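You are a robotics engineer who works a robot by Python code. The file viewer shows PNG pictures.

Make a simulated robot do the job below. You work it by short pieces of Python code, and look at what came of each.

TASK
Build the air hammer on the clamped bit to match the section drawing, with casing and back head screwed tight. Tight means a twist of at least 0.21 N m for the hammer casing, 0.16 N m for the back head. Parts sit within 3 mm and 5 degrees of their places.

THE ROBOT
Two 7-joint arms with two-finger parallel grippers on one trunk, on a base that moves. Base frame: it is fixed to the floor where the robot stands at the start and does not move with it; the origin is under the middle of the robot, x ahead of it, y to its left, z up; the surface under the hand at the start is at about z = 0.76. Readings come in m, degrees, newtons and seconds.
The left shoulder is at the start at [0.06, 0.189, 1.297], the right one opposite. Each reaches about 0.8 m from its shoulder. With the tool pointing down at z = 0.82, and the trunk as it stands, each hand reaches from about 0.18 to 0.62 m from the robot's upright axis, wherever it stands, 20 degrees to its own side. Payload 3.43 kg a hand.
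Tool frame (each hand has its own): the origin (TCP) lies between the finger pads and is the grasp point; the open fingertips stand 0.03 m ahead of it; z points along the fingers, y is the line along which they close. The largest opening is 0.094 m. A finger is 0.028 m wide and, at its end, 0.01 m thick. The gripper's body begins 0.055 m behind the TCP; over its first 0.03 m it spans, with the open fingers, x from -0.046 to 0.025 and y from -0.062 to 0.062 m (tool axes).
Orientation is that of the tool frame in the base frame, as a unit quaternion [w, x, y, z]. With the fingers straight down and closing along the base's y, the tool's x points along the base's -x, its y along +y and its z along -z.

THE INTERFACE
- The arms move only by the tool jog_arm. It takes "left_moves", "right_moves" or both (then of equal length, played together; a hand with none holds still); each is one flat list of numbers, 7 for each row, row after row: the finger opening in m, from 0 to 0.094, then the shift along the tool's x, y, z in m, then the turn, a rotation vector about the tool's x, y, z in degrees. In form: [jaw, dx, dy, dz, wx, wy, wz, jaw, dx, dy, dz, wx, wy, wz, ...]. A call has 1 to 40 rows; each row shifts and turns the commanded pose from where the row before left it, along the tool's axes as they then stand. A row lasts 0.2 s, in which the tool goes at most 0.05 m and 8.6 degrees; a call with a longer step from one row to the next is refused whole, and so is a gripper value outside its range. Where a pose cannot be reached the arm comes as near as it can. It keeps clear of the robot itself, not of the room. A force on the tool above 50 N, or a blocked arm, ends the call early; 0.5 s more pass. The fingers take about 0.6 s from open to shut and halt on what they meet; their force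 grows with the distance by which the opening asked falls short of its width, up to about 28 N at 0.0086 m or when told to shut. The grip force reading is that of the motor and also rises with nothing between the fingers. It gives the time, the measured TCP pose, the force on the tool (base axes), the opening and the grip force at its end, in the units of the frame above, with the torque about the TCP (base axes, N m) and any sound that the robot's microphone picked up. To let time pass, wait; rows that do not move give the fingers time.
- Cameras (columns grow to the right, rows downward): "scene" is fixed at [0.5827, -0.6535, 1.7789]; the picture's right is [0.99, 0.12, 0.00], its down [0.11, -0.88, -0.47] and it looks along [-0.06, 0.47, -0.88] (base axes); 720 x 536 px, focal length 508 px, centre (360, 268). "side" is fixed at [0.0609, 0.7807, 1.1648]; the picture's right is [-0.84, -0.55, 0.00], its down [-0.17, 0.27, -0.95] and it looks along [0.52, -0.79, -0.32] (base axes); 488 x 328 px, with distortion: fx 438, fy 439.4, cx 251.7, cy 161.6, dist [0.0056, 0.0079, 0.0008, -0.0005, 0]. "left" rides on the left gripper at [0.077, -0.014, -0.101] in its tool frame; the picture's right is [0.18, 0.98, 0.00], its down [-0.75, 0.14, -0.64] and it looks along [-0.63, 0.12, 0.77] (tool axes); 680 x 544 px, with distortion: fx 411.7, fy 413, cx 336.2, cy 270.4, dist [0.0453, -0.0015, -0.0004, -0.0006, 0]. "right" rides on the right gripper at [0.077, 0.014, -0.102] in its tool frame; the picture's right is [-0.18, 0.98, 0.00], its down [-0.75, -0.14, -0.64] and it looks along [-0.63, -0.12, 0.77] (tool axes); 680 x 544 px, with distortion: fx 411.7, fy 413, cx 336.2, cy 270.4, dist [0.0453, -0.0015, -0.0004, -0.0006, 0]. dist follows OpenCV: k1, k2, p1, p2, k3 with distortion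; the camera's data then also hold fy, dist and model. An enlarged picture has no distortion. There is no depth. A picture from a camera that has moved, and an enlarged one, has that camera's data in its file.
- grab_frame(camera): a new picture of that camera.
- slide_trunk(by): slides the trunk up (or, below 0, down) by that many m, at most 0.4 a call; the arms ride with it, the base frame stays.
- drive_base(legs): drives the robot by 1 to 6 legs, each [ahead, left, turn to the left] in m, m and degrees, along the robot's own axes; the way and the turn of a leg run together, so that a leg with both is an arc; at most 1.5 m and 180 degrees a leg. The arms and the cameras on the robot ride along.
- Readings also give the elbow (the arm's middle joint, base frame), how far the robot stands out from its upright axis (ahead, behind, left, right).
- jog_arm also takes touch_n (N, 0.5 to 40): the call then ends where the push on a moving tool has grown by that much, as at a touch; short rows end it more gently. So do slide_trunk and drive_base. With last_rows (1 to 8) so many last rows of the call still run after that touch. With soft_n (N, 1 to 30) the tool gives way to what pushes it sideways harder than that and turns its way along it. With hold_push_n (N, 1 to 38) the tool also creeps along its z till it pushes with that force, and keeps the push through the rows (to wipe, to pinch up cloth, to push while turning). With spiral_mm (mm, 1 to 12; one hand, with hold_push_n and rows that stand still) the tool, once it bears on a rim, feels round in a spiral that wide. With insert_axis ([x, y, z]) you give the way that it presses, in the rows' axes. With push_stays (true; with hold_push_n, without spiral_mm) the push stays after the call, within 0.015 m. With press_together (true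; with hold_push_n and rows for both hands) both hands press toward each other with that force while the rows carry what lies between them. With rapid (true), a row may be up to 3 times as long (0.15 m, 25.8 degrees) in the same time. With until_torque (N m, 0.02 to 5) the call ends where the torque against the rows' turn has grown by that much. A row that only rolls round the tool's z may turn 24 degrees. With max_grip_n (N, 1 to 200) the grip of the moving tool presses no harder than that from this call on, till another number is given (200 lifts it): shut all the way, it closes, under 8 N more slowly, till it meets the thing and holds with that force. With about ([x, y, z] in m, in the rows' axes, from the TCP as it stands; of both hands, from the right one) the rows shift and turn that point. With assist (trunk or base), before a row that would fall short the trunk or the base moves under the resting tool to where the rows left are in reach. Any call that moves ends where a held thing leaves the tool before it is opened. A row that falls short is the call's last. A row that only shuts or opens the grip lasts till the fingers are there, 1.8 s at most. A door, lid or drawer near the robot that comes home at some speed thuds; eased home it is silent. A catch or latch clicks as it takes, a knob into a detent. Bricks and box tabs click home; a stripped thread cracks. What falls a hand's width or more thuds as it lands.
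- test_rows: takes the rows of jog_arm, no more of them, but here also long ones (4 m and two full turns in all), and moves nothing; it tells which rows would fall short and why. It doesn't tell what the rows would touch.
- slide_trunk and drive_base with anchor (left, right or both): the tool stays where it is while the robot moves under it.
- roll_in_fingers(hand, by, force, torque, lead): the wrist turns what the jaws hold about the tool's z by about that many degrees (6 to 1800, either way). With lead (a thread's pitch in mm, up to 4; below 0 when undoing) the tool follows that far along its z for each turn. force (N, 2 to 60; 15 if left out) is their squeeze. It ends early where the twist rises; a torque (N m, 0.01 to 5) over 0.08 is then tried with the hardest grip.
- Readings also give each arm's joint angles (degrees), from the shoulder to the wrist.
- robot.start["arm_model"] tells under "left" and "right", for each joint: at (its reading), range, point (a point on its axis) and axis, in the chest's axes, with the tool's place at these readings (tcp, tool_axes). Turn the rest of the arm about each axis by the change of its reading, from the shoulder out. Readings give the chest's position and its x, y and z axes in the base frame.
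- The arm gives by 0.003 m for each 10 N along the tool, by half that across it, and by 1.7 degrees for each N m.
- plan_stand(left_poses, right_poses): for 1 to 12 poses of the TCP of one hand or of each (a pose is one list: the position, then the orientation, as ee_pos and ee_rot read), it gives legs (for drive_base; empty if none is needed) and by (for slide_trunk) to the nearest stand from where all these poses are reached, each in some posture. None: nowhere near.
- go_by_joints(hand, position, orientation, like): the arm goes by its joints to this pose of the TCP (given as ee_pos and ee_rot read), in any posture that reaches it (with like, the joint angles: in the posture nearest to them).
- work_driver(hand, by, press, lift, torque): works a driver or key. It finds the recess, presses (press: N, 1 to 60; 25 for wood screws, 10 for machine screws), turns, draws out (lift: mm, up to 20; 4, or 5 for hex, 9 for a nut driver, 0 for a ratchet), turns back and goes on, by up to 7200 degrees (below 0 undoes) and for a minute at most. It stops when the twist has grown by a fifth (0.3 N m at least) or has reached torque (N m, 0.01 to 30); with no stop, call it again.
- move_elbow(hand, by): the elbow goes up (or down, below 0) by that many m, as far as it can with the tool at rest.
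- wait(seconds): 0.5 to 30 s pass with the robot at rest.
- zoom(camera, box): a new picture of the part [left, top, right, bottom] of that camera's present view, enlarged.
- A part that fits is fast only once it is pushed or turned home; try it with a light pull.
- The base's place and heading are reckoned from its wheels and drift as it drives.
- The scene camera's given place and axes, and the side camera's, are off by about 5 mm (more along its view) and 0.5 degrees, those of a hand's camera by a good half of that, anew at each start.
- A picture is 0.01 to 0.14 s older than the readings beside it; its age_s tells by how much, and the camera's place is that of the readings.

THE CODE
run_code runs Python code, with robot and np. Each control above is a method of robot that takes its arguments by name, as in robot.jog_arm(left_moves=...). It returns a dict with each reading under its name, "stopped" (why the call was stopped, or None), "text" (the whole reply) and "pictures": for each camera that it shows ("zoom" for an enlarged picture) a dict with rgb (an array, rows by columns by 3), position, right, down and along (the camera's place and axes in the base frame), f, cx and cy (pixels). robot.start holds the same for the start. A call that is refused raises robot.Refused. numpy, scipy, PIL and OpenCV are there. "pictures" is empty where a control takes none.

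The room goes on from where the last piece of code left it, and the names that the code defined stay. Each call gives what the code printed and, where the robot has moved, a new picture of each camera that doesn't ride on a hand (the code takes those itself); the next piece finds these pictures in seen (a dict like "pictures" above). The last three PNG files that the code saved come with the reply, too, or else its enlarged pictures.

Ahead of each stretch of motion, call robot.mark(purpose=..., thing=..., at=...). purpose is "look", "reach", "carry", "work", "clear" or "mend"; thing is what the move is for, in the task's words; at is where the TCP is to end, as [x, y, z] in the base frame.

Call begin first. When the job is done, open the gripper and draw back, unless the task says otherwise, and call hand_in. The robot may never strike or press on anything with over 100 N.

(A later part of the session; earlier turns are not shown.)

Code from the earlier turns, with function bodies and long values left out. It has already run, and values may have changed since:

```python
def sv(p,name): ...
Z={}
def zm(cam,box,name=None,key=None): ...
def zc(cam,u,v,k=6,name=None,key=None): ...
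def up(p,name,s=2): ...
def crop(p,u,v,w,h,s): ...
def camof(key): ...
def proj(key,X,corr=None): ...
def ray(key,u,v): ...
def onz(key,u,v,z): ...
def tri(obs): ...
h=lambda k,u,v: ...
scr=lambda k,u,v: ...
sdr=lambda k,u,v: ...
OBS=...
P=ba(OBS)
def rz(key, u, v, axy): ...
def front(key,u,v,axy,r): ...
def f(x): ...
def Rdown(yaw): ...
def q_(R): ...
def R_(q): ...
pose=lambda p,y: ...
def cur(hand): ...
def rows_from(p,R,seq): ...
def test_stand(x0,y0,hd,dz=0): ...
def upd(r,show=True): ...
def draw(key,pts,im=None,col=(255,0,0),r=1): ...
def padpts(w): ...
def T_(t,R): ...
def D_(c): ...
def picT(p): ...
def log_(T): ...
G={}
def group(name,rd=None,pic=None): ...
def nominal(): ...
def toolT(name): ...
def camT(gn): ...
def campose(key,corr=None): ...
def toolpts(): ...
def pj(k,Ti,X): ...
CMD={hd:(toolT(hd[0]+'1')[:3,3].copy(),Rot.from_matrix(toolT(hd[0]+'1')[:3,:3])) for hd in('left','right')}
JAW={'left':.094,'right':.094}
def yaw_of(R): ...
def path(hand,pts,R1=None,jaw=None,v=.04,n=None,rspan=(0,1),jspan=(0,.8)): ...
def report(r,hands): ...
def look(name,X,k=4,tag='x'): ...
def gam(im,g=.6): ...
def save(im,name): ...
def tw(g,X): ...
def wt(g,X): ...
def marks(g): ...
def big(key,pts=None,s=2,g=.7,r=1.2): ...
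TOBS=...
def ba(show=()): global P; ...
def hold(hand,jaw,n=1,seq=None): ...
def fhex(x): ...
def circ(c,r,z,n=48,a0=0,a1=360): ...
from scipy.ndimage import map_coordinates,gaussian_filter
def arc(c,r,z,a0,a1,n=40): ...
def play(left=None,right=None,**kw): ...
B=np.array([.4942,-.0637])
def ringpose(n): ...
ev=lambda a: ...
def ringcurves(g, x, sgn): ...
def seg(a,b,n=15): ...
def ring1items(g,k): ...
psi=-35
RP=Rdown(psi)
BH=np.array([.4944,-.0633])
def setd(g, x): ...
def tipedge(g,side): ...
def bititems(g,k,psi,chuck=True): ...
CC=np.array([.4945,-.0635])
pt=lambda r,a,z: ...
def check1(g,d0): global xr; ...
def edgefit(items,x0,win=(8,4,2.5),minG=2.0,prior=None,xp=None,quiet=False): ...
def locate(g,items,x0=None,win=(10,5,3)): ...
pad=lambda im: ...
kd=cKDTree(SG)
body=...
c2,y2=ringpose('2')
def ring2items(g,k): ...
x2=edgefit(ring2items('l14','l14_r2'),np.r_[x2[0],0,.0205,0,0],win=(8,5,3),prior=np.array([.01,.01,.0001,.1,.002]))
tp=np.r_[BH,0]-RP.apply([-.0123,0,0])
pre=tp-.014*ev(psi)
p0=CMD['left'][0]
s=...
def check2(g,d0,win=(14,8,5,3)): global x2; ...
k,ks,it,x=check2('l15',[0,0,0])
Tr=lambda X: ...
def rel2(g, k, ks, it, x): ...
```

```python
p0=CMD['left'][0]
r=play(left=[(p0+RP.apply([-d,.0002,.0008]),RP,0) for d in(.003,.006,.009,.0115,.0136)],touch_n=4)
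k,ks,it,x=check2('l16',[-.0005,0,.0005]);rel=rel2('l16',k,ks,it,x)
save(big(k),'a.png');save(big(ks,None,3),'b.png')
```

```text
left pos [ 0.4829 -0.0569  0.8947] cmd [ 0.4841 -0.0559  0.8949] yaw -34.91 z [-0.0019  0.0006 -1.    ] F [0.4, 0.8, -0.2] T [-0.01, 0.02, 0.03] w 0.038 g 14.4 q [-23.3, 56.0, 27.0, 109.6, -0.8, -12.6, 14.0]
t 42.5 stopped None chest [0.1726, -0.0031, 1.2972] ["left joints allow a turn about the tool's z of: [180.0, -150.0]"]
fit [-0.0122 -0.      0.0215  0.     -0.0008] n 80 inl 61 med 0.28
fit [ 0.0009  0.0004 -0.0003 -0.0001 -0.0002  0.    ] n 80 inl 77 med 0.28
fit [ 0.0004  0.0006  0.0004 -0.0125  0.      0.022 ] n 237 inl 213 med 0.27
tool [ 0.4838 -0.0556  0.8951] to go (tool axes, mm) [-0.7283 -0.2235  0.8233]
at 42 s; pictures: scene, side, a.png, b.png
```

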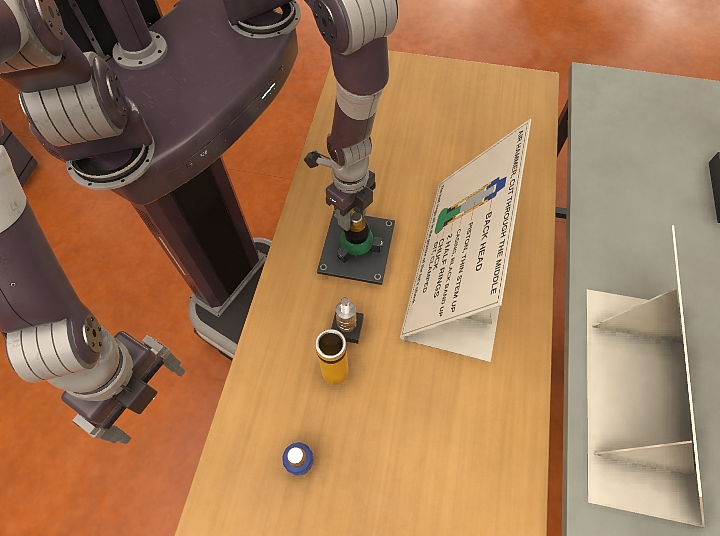

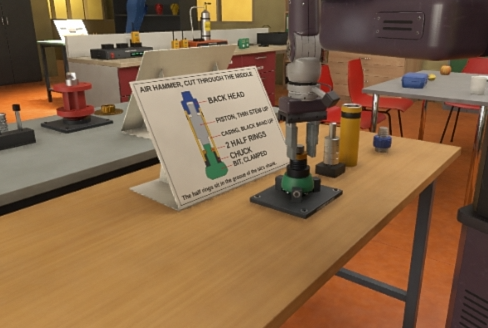

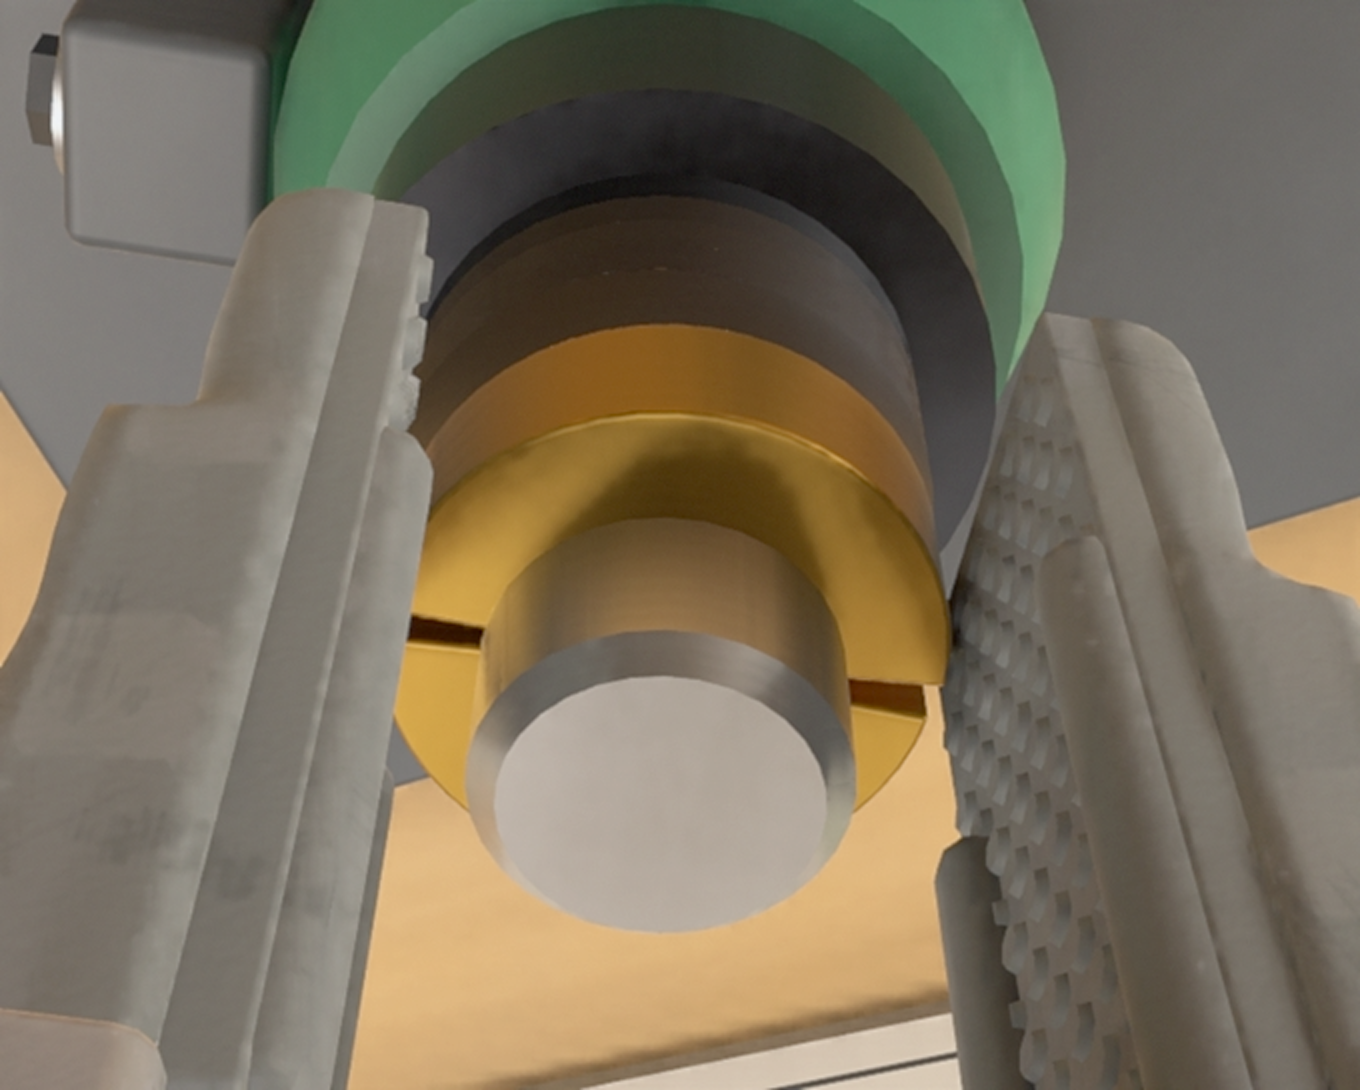

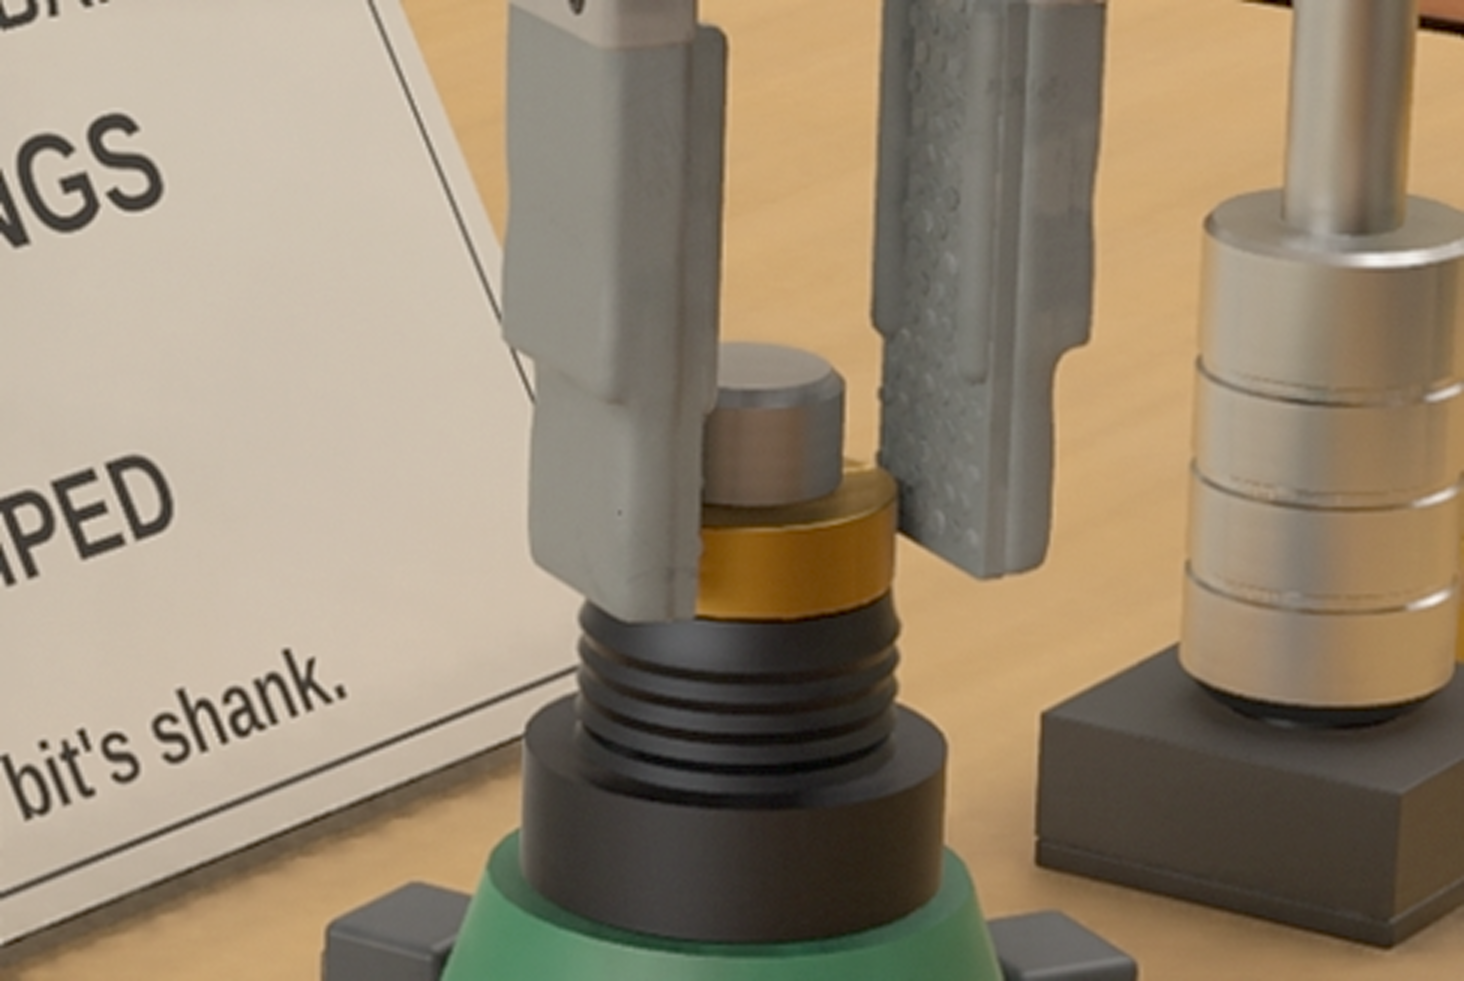

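```python
p0=CMD['left'][0]+RP.apply([-.0004,0,.0006])
r=play(left=[(p0,RP,0),(p0,RP,0),(p0,RP,.054)])
look('l17',np.r_[B,.866]-.006*ev(psi),2.6,'r2');save(big('l17_r2'),'a.png')
```

```text
left pos [ 0.4833 -0.0571  0.8943] cmd [ 0.4844 -0.0561  0.8943] yaw -34.91 z [-0.0019  0.0006 -1.    ] F [-0.3, -1.0, -0.5] T [0.03, -0.04, 0.0] w 0.0537 g 0.1 q [-23.3, 56.1, 26.9, 109.4, -0.7, -12.4, 13.9]
t 43.3 stopped None chest [0.1724, -0.003, 1.2972] ["left joints allow a turn about the tool's z of: [180.0, -150.0]"]
at 43 s; pictures: scene, side, a.png
```

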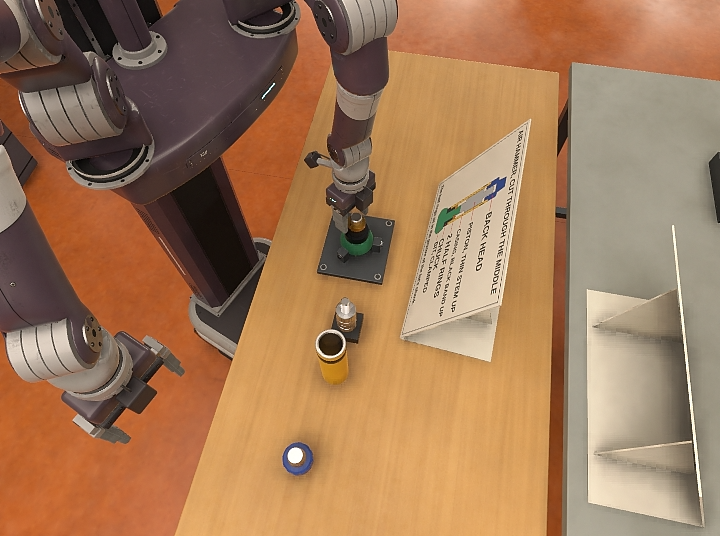

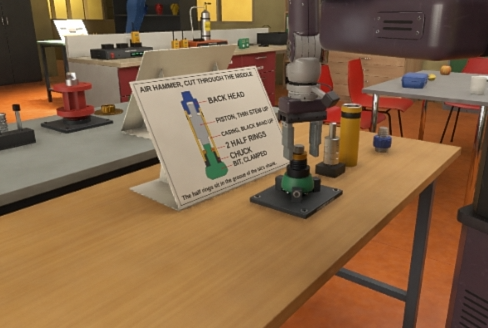

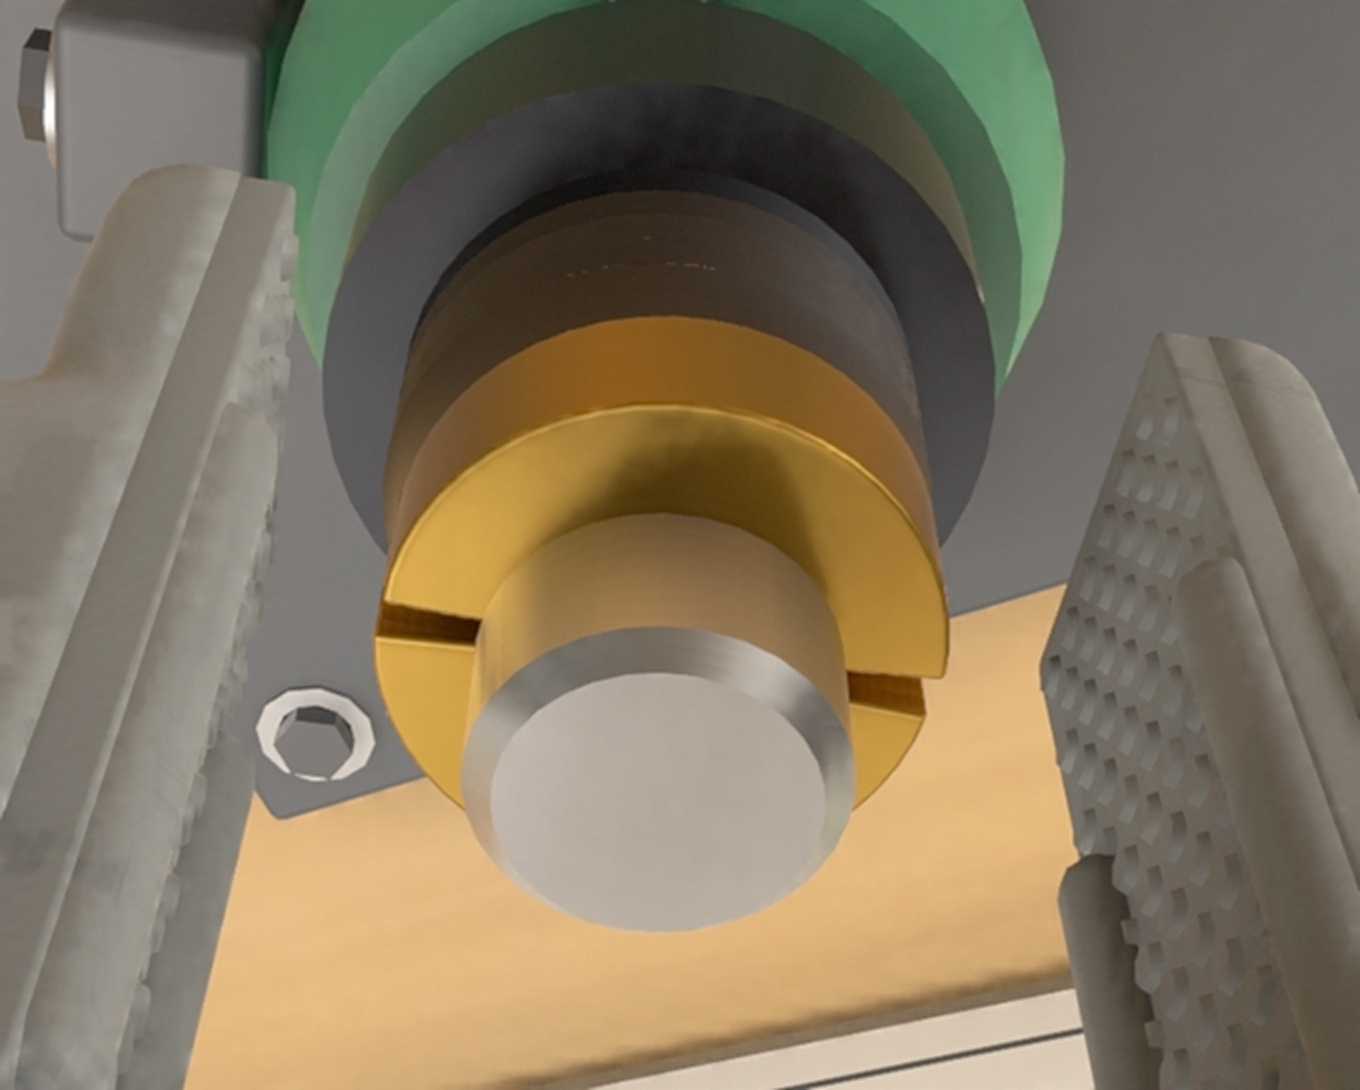

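```python
cas=P['cas'];print(cas)
robot.mark(purpose='reach',thing='hammer casing',at=[float(cas[0]),float(cas[1]),0.91])
p0=CMD['left'][0];RR=Rdown(-25)
sl=path('left',[[p0[0],p0[1],.93],[p0[0],p0[1],.98],[.50,.27,1.03]],n=13)
sr=path('right',[[cas[0],cas[1],1.08],[cas[0],cas[1],.985]],RR,.078,n=13)
r=play(left=sl,right=sr)
look('r2',cas,2.5,'cas');save(big('r2_cas',circ(cas,.0208,cas[2]-.002)),'a.png');sv(G['r2']['pic'],'c.png')
a=look('sd',[*B,.865],6,'g18');b=look('sc',[*B,.865],6,'g18')
save(np.hstack([gam(crop(a,244,164,160,160,4)),gam(crop(b,360,268,160,160,4))]),'b.png')
```

```text
[ 0.4884 -0.3616  0.9296]
left pos [0.4898 0.0588 0.9923] cmd [0.5  0.27 1.03] yaw -34.91 z [-0.0019  0.0006 -1.    ] F [-0.3, 0.3, 0.4] T [-0.03, -0.01, 0.0] w 0.0537 g 0.0 q [-0.3, 33.6, 30.7, 131.9, -0.4, -16.2, -9.4]
right pos [ 0.3938 -0.4354  1.0916] cmd [ 0.4884 -0.3616  0.985 ] yaw -24.93 z [ 0.  0. -1.] F [-0.4, -0.4, -0.5] T [0.0, -0.01, 0.03] w 0.0849 g 0.1 q [19.3, 19.7, 29.1, 105.9, 0.3, 25.3, -19.5]
t 45.6 stopped None chest [0.1718, -0.0017, 1.2989] ["left hand out of reach, approached as far as the arm can: row 6 (row 6: the arm would meet the robot's body; short by 0.003 m and 0.0 degrees)", "left joints allow a turn about the tool's z of: [160.0, -180.0]", "right joints allow a turn about the tool's z of: [190.0, -150.0]"]
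at 46 s; pictures: scene, side, a.png, c.png, b.png
```

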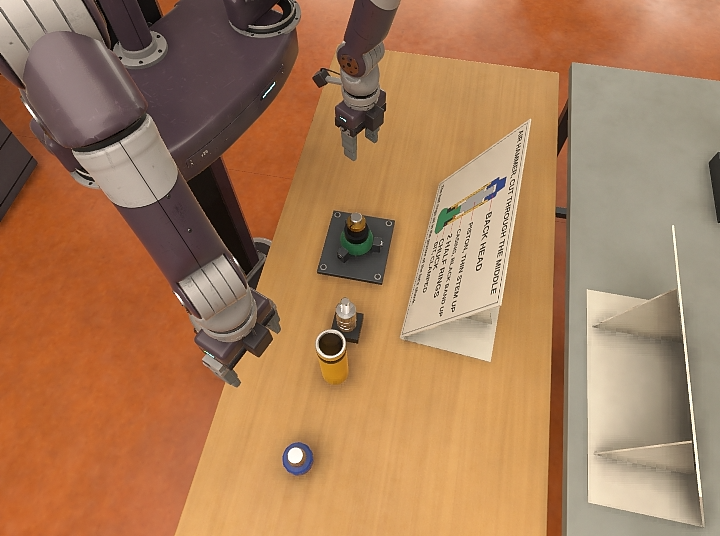

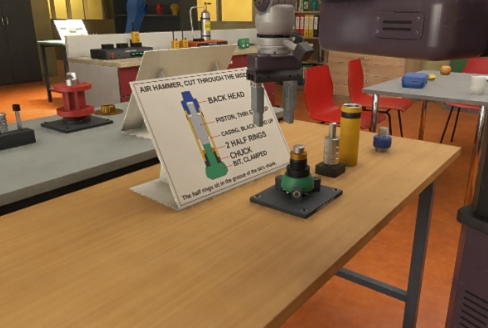

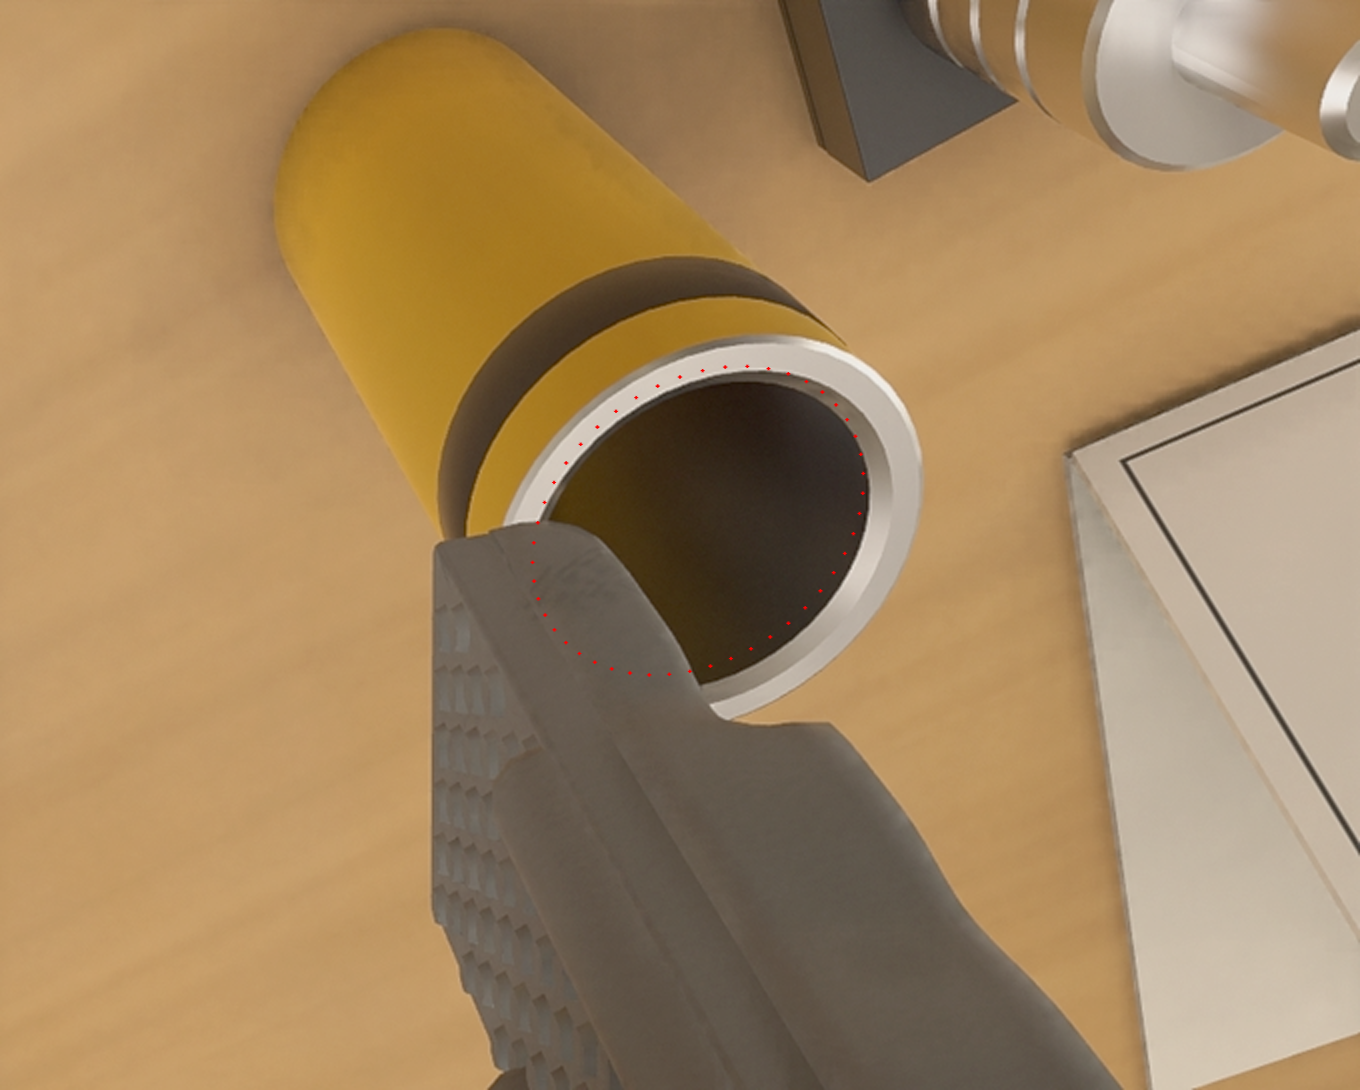

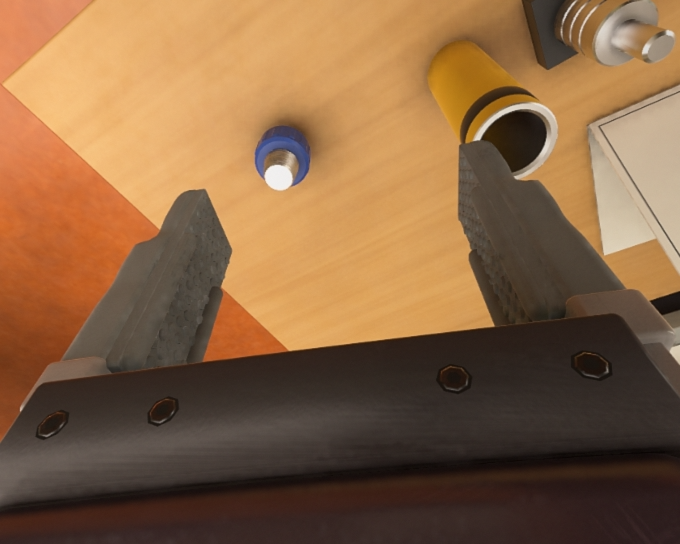

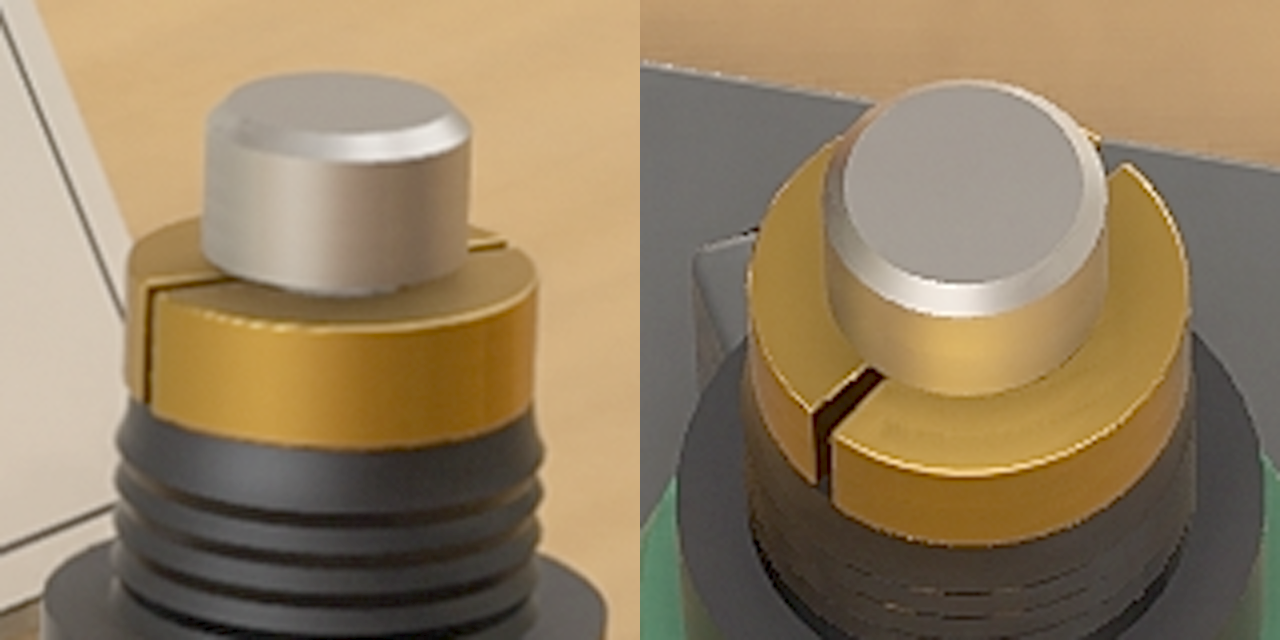

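```python
print(sr[5][0],sl[5][0],toolT('r2')[:3,3])
CMD['right']=(sr[5][0],sr[5][1]);JAW['right']=sr[5][2];CMD['left']=(cur('left')[0],RP)
a=look('r2',P['head'],6,'head');b=look('r2',P['pis'],6,'pis')
save(np.hstack([draw('r2_head',P['head']),draw('r2_pis',P['pis'])]),'a.png');print(proj('r2_head',P['head']),proj('r2_pis',P['pis']),proj('r2_cas',P['Kpm'])*2)
sl=path('left',[[.56,.14,1.01],[.58,.28,1.03]],n=8)
sr=path('right',[[cas[0],cas[1],1.05],[cas[0],cas[1],.985]],RR,.078,n=8)
print(robot.test_rows(left_moves=rows_from(*CMD['left'],sl),right_moves=rows_from(*CMD['right'],sr))['text'])
for s_ in(sl,sr): print(np.linalg.norm(np.diff([p for p,_,_ in s_],axis=0),axis=1))
```

```text
[ 0.3938 -0.4379  1.0898] [0.4901 0.0616 0.9941] [ 0.3937 -0.4361  1.0915]
[[343.03   269.3184]] [[553.1615 228.6064]] [[871.986 173.994]]
every row is in reach
[0.035  0.0389 0.0389 0.0389 0.0389 0.0272 0.0117]
[0.0244 0.0272 0.0271 0.0271 0.027  0.0189 0.0081]
at 46 s; pictures: scene, side, a.png
```

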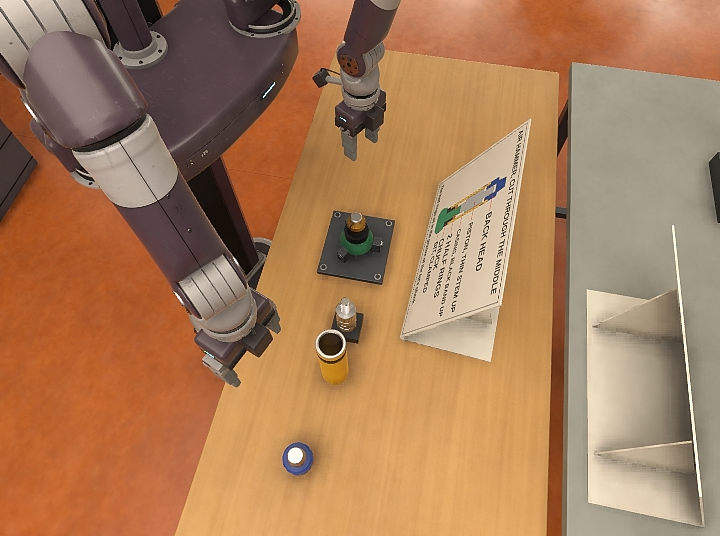

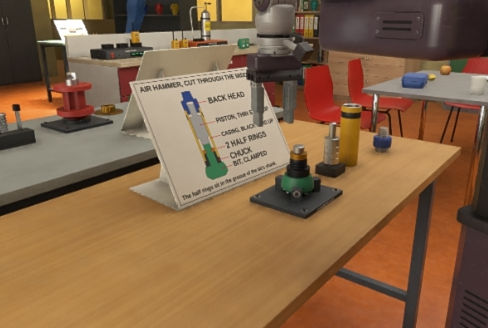

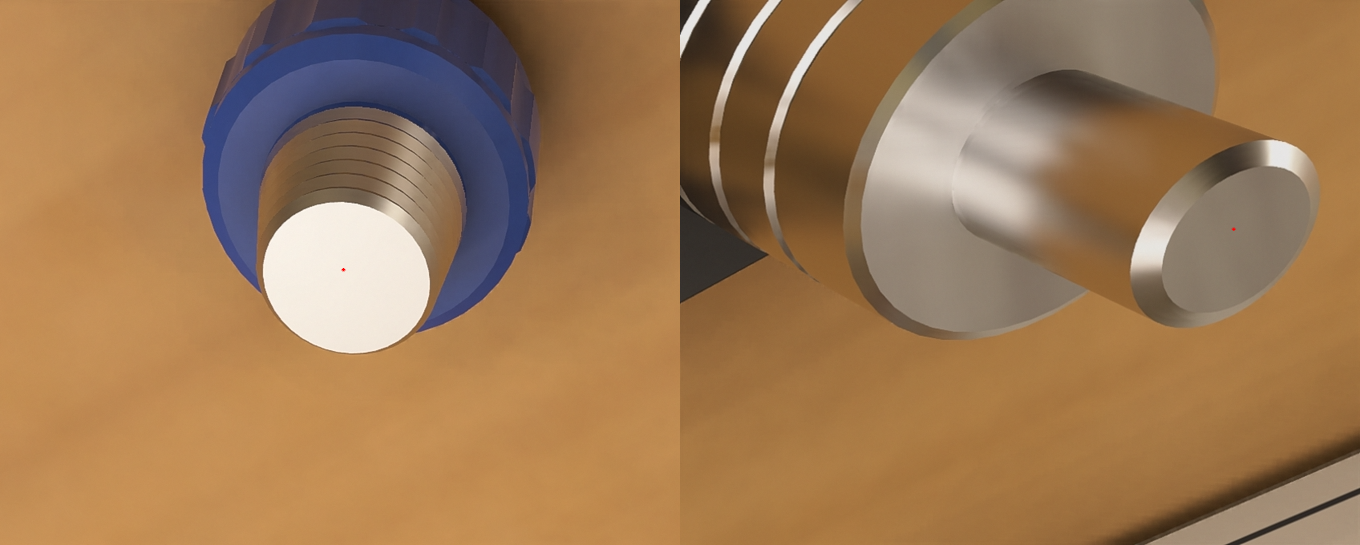

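```python
OBS['head'].append(('r2_head',346.5,279));OBS['pis'].append(('r2_pis',556,240));OBS['Kpm'].append(('r2_cas',869/2,181/2))
_play=play
def play(left=None,right=None,**kw):
    a={hd+'_moves':rows_from(*CMD[hd],seq) for hd,seq in(('left',left),('right',right)) if seq}
    t=robot.test_rows(**a)['text']
    if 'every row is in reach' not in t: raise RuntimeError(t)
    return _play(left,right,**kw)
r=play(left=sl,right=sr)
look('r3',cas,2.2,'cas')
x=edgefit([('r3_cas',lambda x:arc(x,x[2],cas[2]-.002,-25-120,-25+120,80)),('r3_cas',lambda x:arc(x,x[3],cas[2],155-90,155+90,60))],[cas[0],cas[1],.0208,.023],win=(10,6,3))
save(big('r3_cas',np.vstack([circ(x,x[2],cas[2]-.002),circ(x,x[3],cas[2])])),'a.png')
look('sd',tw('r3',[0,0,-.018]),6,'r3');save(big('sd_r3',tw('r3',marks('r3')),3),'b.png');print(proj('sd_r3',tw('r3',marks('r3')))*3, toolT('r3')[:3,3])
```

```text
left pos [0.5802 0.2804 1.0295] cmd [0.58 0.28 1.03] yaw -34.91 z [-0.0025 -0.0013 -1.    ] F [-0.1, -0.7, 0.4] T [0.0, 0.03, 0.0] w 0.0537 g 0.1 q [51.0, 34.4, 17.7, 120.6, 0.1, 7.4, -61.2]
right pos [ 0.4882 -0.3613  0.9844] cmd [ 0.4884 -0.3616  0.985 ] yaw -24.93 z [ 0.  0. -1.] F [-1.4, 0.6, -0.7] T [-0.02, 0.0, 0.03] w 0.0791 g 0.2 q [0.9, 39.7, 31.8, 90.8, 0.6, 17.7, -1.3]
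t 48.6 stopped None chest [0.1731, 0.0011, 1.2981] ["left joints allow a turn about the tool's z of: [110.0, -240.0]", "right joints allow a turn about the tool's z of: [170.0, -170.0]"]
fit [ 0.4897 -0.3623  0.021   0.023 ] n 140 inl 140 med 0.03
[[1075.985   177.1628]
 [ 988.3027  183.5856]
 [ 769.8126  199.5901]
 [ 677.3357  206.3641]
 [ 974.4839  806.5814]
 [ 842.1051  779.9616]
 [ 576.3455  857.2867]
 [ 447.0204  828.8007]] [ 0.4885 -0.3614  0.9854]
at 49 s; pictures: scene, side, a.png, b.png
```

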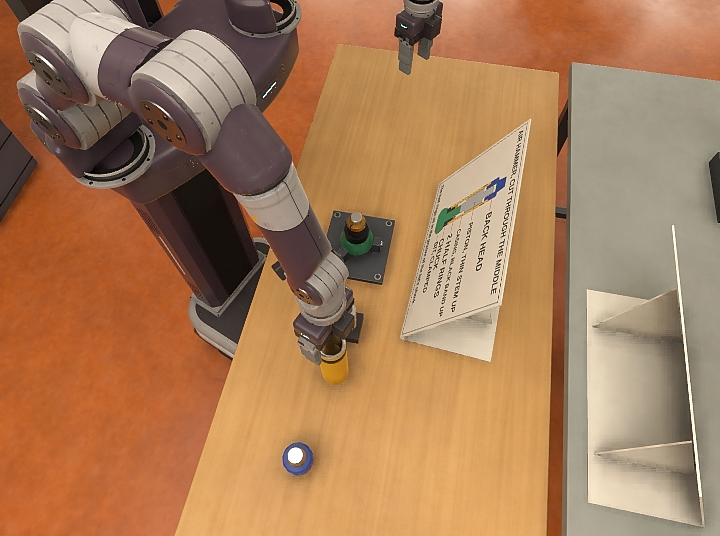

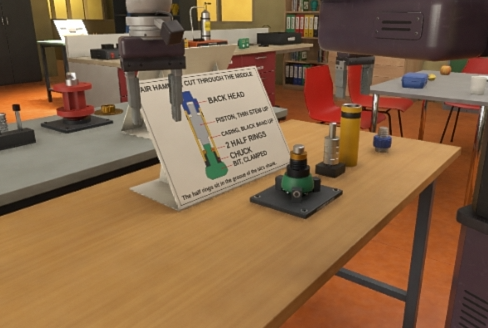

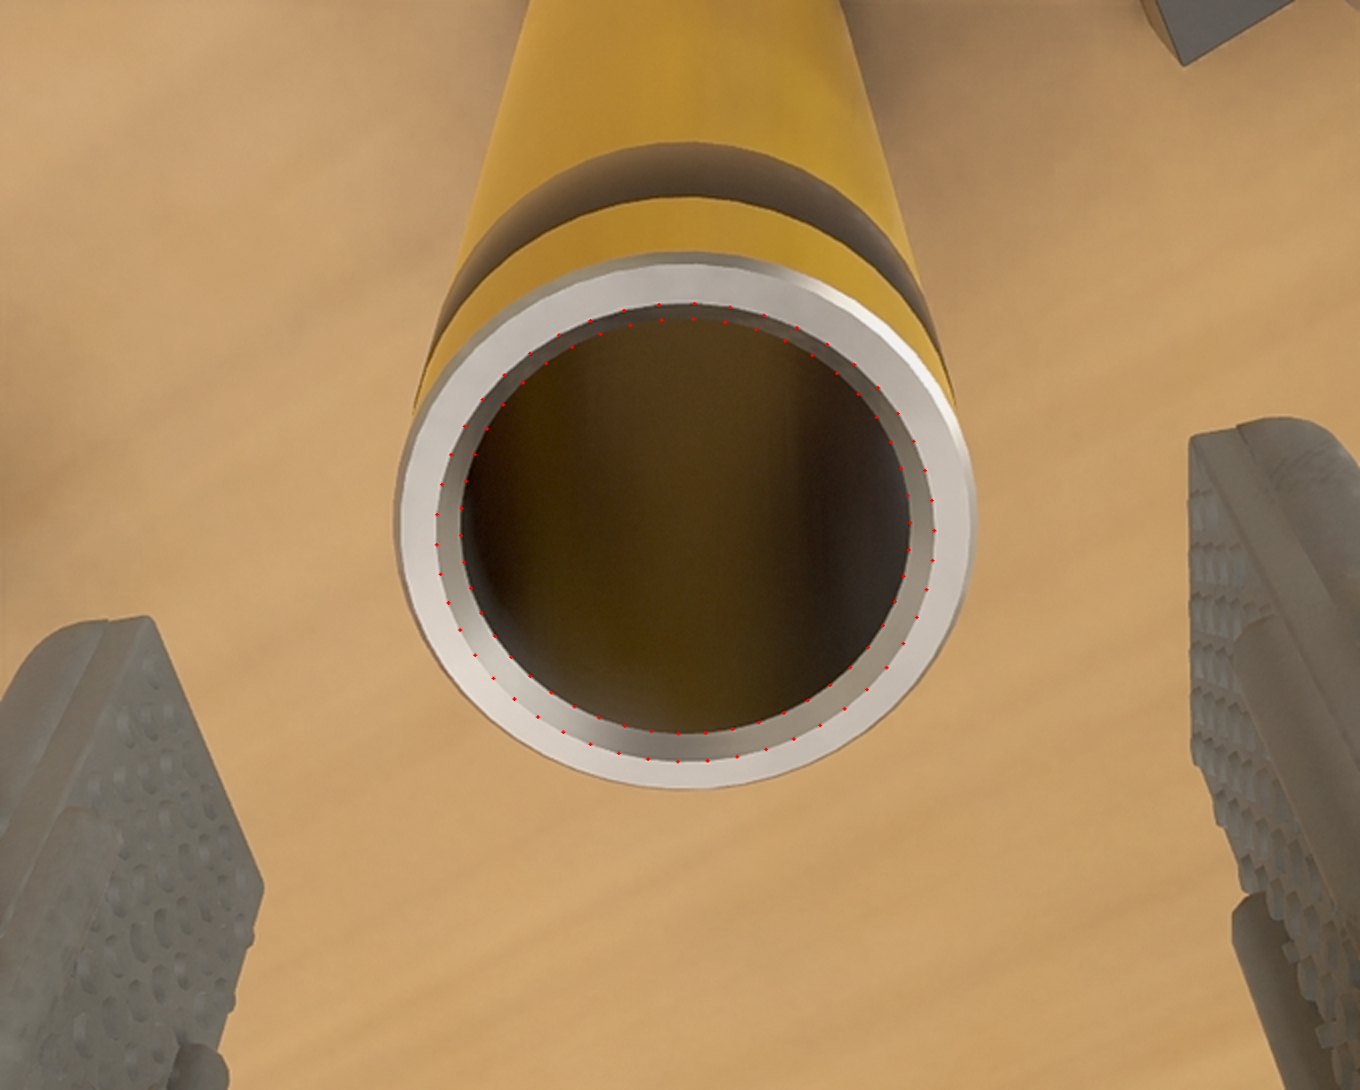

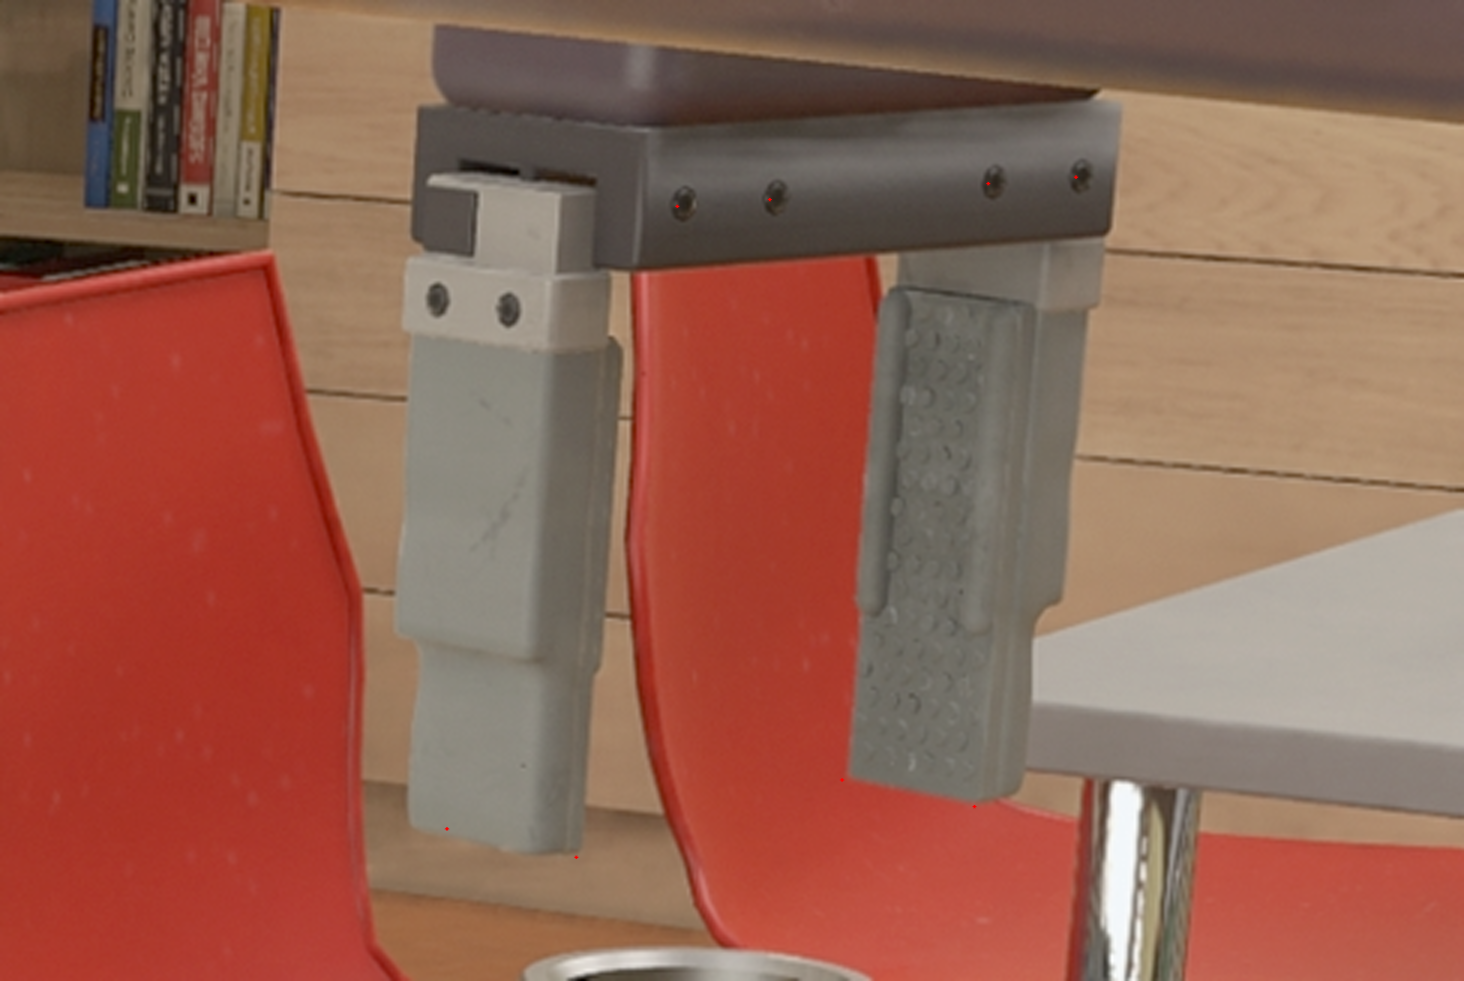

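```python
TOBS+=[('sd_r3','r3',i,u/3,v/3,s) for i,u,v,s in [(0,1081.5,175,.7),(1,994.5,181,.7),(2,776.5,197,.7),(3,684,203.5,.7),(5,848,777,1)]]
OBS['cas'].append(('r3_cas',*proj('r3_cas',[x[0],x[1],cas[2]])[0]));OBS['Kpm'].append(('r3_cas',1184/2,66/2))
e=x[:2]-toolT('r3')[:2,3]
ba(['bit','cas','pis','head']);e2=P['cas'][:2]-toolT('r3')[:2,3];print(e,e2)
p0=CMD['right'][0]
s=path('right',[[p0[0]+e2[0],p0[1]+e2[1],.905]],jaw=.068,v=.03)
r=play(right=hold('right',0,1,hold('right',.068,1,s)),max_grip_n=200)
group('r4');sv(G['r4']['pic'],'a.png')
look('sd',P['cas']-[0,0,.07],3.5,'r4');save(big('sd_r4',None,2),'b.png')
```

```text
chi2 73.3 dof 169 max 2.0
scene [-1.1282  2.7229 -2.1515] [ 0.0614 -0.4276 -0.0076] sd [1.6343 1.3794 1.2153]
side [-3.0376 -1.8261  1.9006] [-0.0479 -0.1351  0.0151] sd [1.017 1.223 1.046]
left [-0.3079  0.6627  5.3322] [-0.1486 -0.0291  0.3256] sd [0.1053 0.3444 0.4785]
right [ 0.4949 -0.4472  4.0223] [-0.0598  0.0778 -0.1264] sd [0.113  0.3496 0.4817]
EP [ 0.0006 -0.0006  0.0044] GEO [ 0.0139  0.0479  0.0298  0.0245 -0.0646  0.0395  0.0217]
bit [ 0.4944 -0.0642  0.8876] [0.3576 0.3815 0.6466] [[-0.6, 0.4], [0.8, -0.1], [0.3, 0.7]]
cas [ 0.4895 -0.362   0.9292] [0.4058 0.3224 0.7246] [[0.0, -0.1], [-0.2, 1.0], [-0.2, 1.6], [-0.4, -0.9]]
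pis [ 0.5003 -0.2648  0.9002] [0.4056 0.3901 0.7429] [[0.3, -0.7], [0.1, -0.1], [-0.2, -0.0]]
head [ 0.4496 -0.5418  0.8349] [0.4901 0.4527 0.841 ] [[0.6, 0.4], [0.0, -1.5], [0.2, -0.6], [0.2, 0.5], [-0.1, -0.4]]
[ 0.0013 -0.0009] [ 0.0013 -0.001 ]
right pos [ 0.4895 -0.3616  0.9076] cmd [ 0.4897 -0.3626  0.905 ] yaw -25.07 z [ 0.0035 -0.0028 -1.    ] F [-0.1, -0.1, 3.0] T [-0.14, 0.03, 0.11] w 0.054 g 27.6 q [0.9, 53.0, 33.3, 81.5, 0.3, 12.0, -1.1]
t 51.0 stopped None chest [0.1733, 0.0008, 1.2978] ["right joints allow a turn about the tool's z of: [170.0, -170.0]"]
at 51 s; pictures: scene, side, a.png, b.png
```

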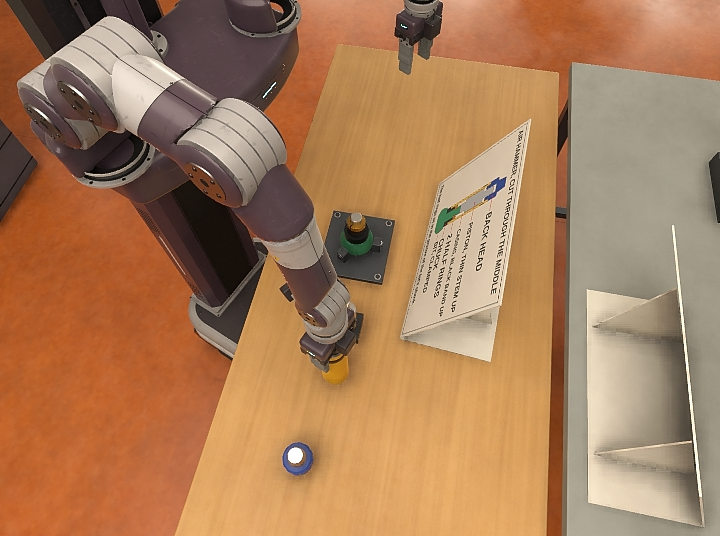

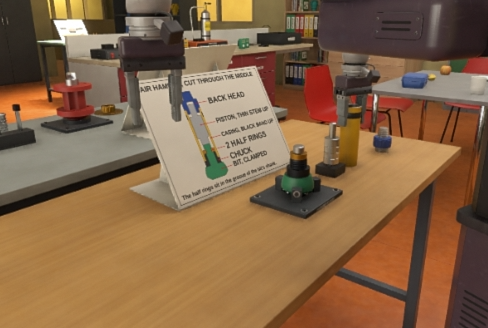

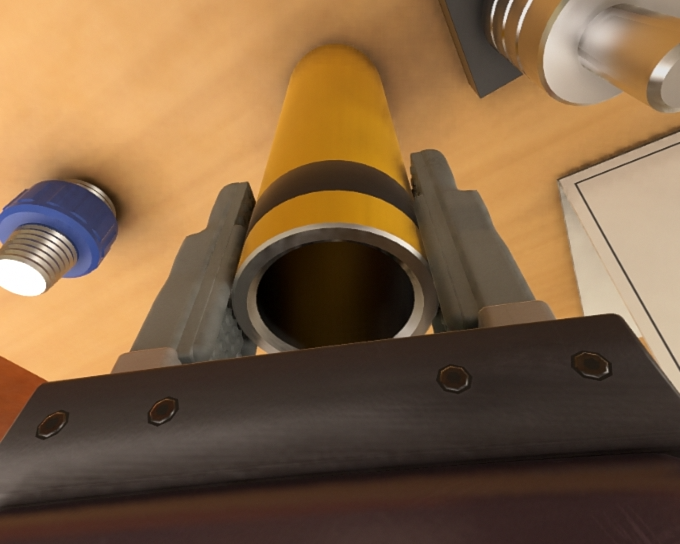

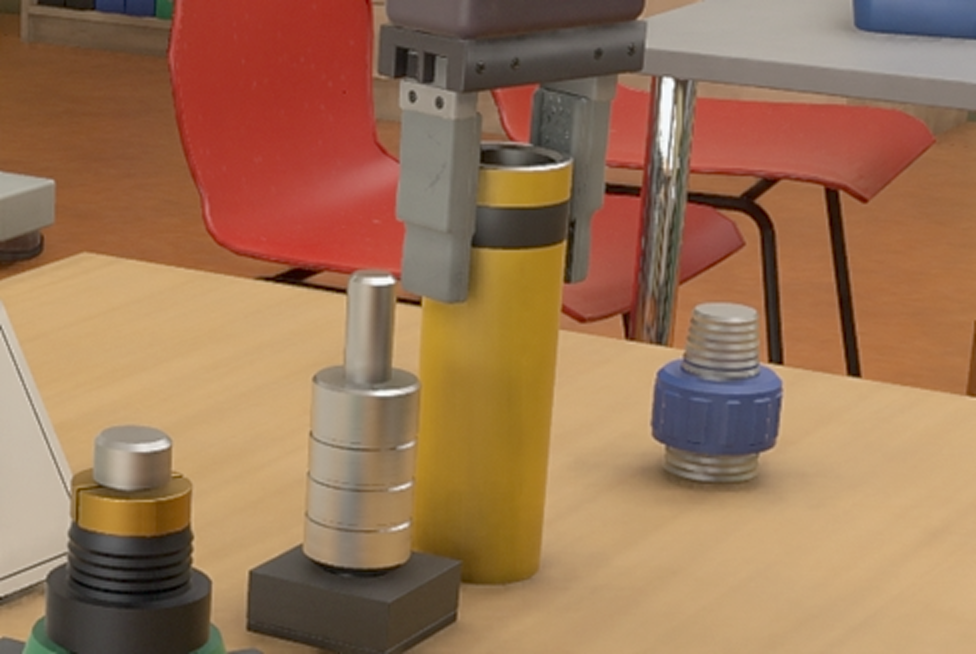

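```python
p0=CMD['right'][0]
for y in(-25,0,20,45):
    seq=[(np.r_[p0[:2],1.08],RR,0),(np.r_[BH,1.08],Rdown(y),0),(np.r_[BH,1.0],Rdown(y),0)]+[(np.r_[BH,.99],Rdown(y+d),0) for d in(-30,-60,-90,-120,-30,30,60,90)]
    print(y,robot.test_rows(right_moves=rows_from(*CMD['right'],seq))['text'])
# thread pitch from brightness along the front of the chuck's spigot
zs=np.arange(.838,.862,.0001);a=np.radians(117)
q=proj('sd_g7',np.c_[np.full(len(zs),CC[0]+.0203*np.cos(a)),np.full(len(zs),CC[1]+.0203*np.sin(a)),zs])
v=map_coordinates(gaussian_filter(Z['sd_g7']['rgb'].mean(2),(0.3,3)),[q[:,1]-.5,q[:,0]-.5],order=3)
from scipy.signal import find_peaks
print(zs[find_peaks(-v,prominence=4)[0]])
look('sd',P['head']-[0,0,.04],6,'head');save(big('sd_head',None,3),'a.png')
```

```text
-25 every row is in reach
0 every row is in reach
20 every row is in reach
45 every row is in reach
[0.8412 0.8457 0.8497 0.8531]
at 51 s; pictures: scene, side, a.png
```

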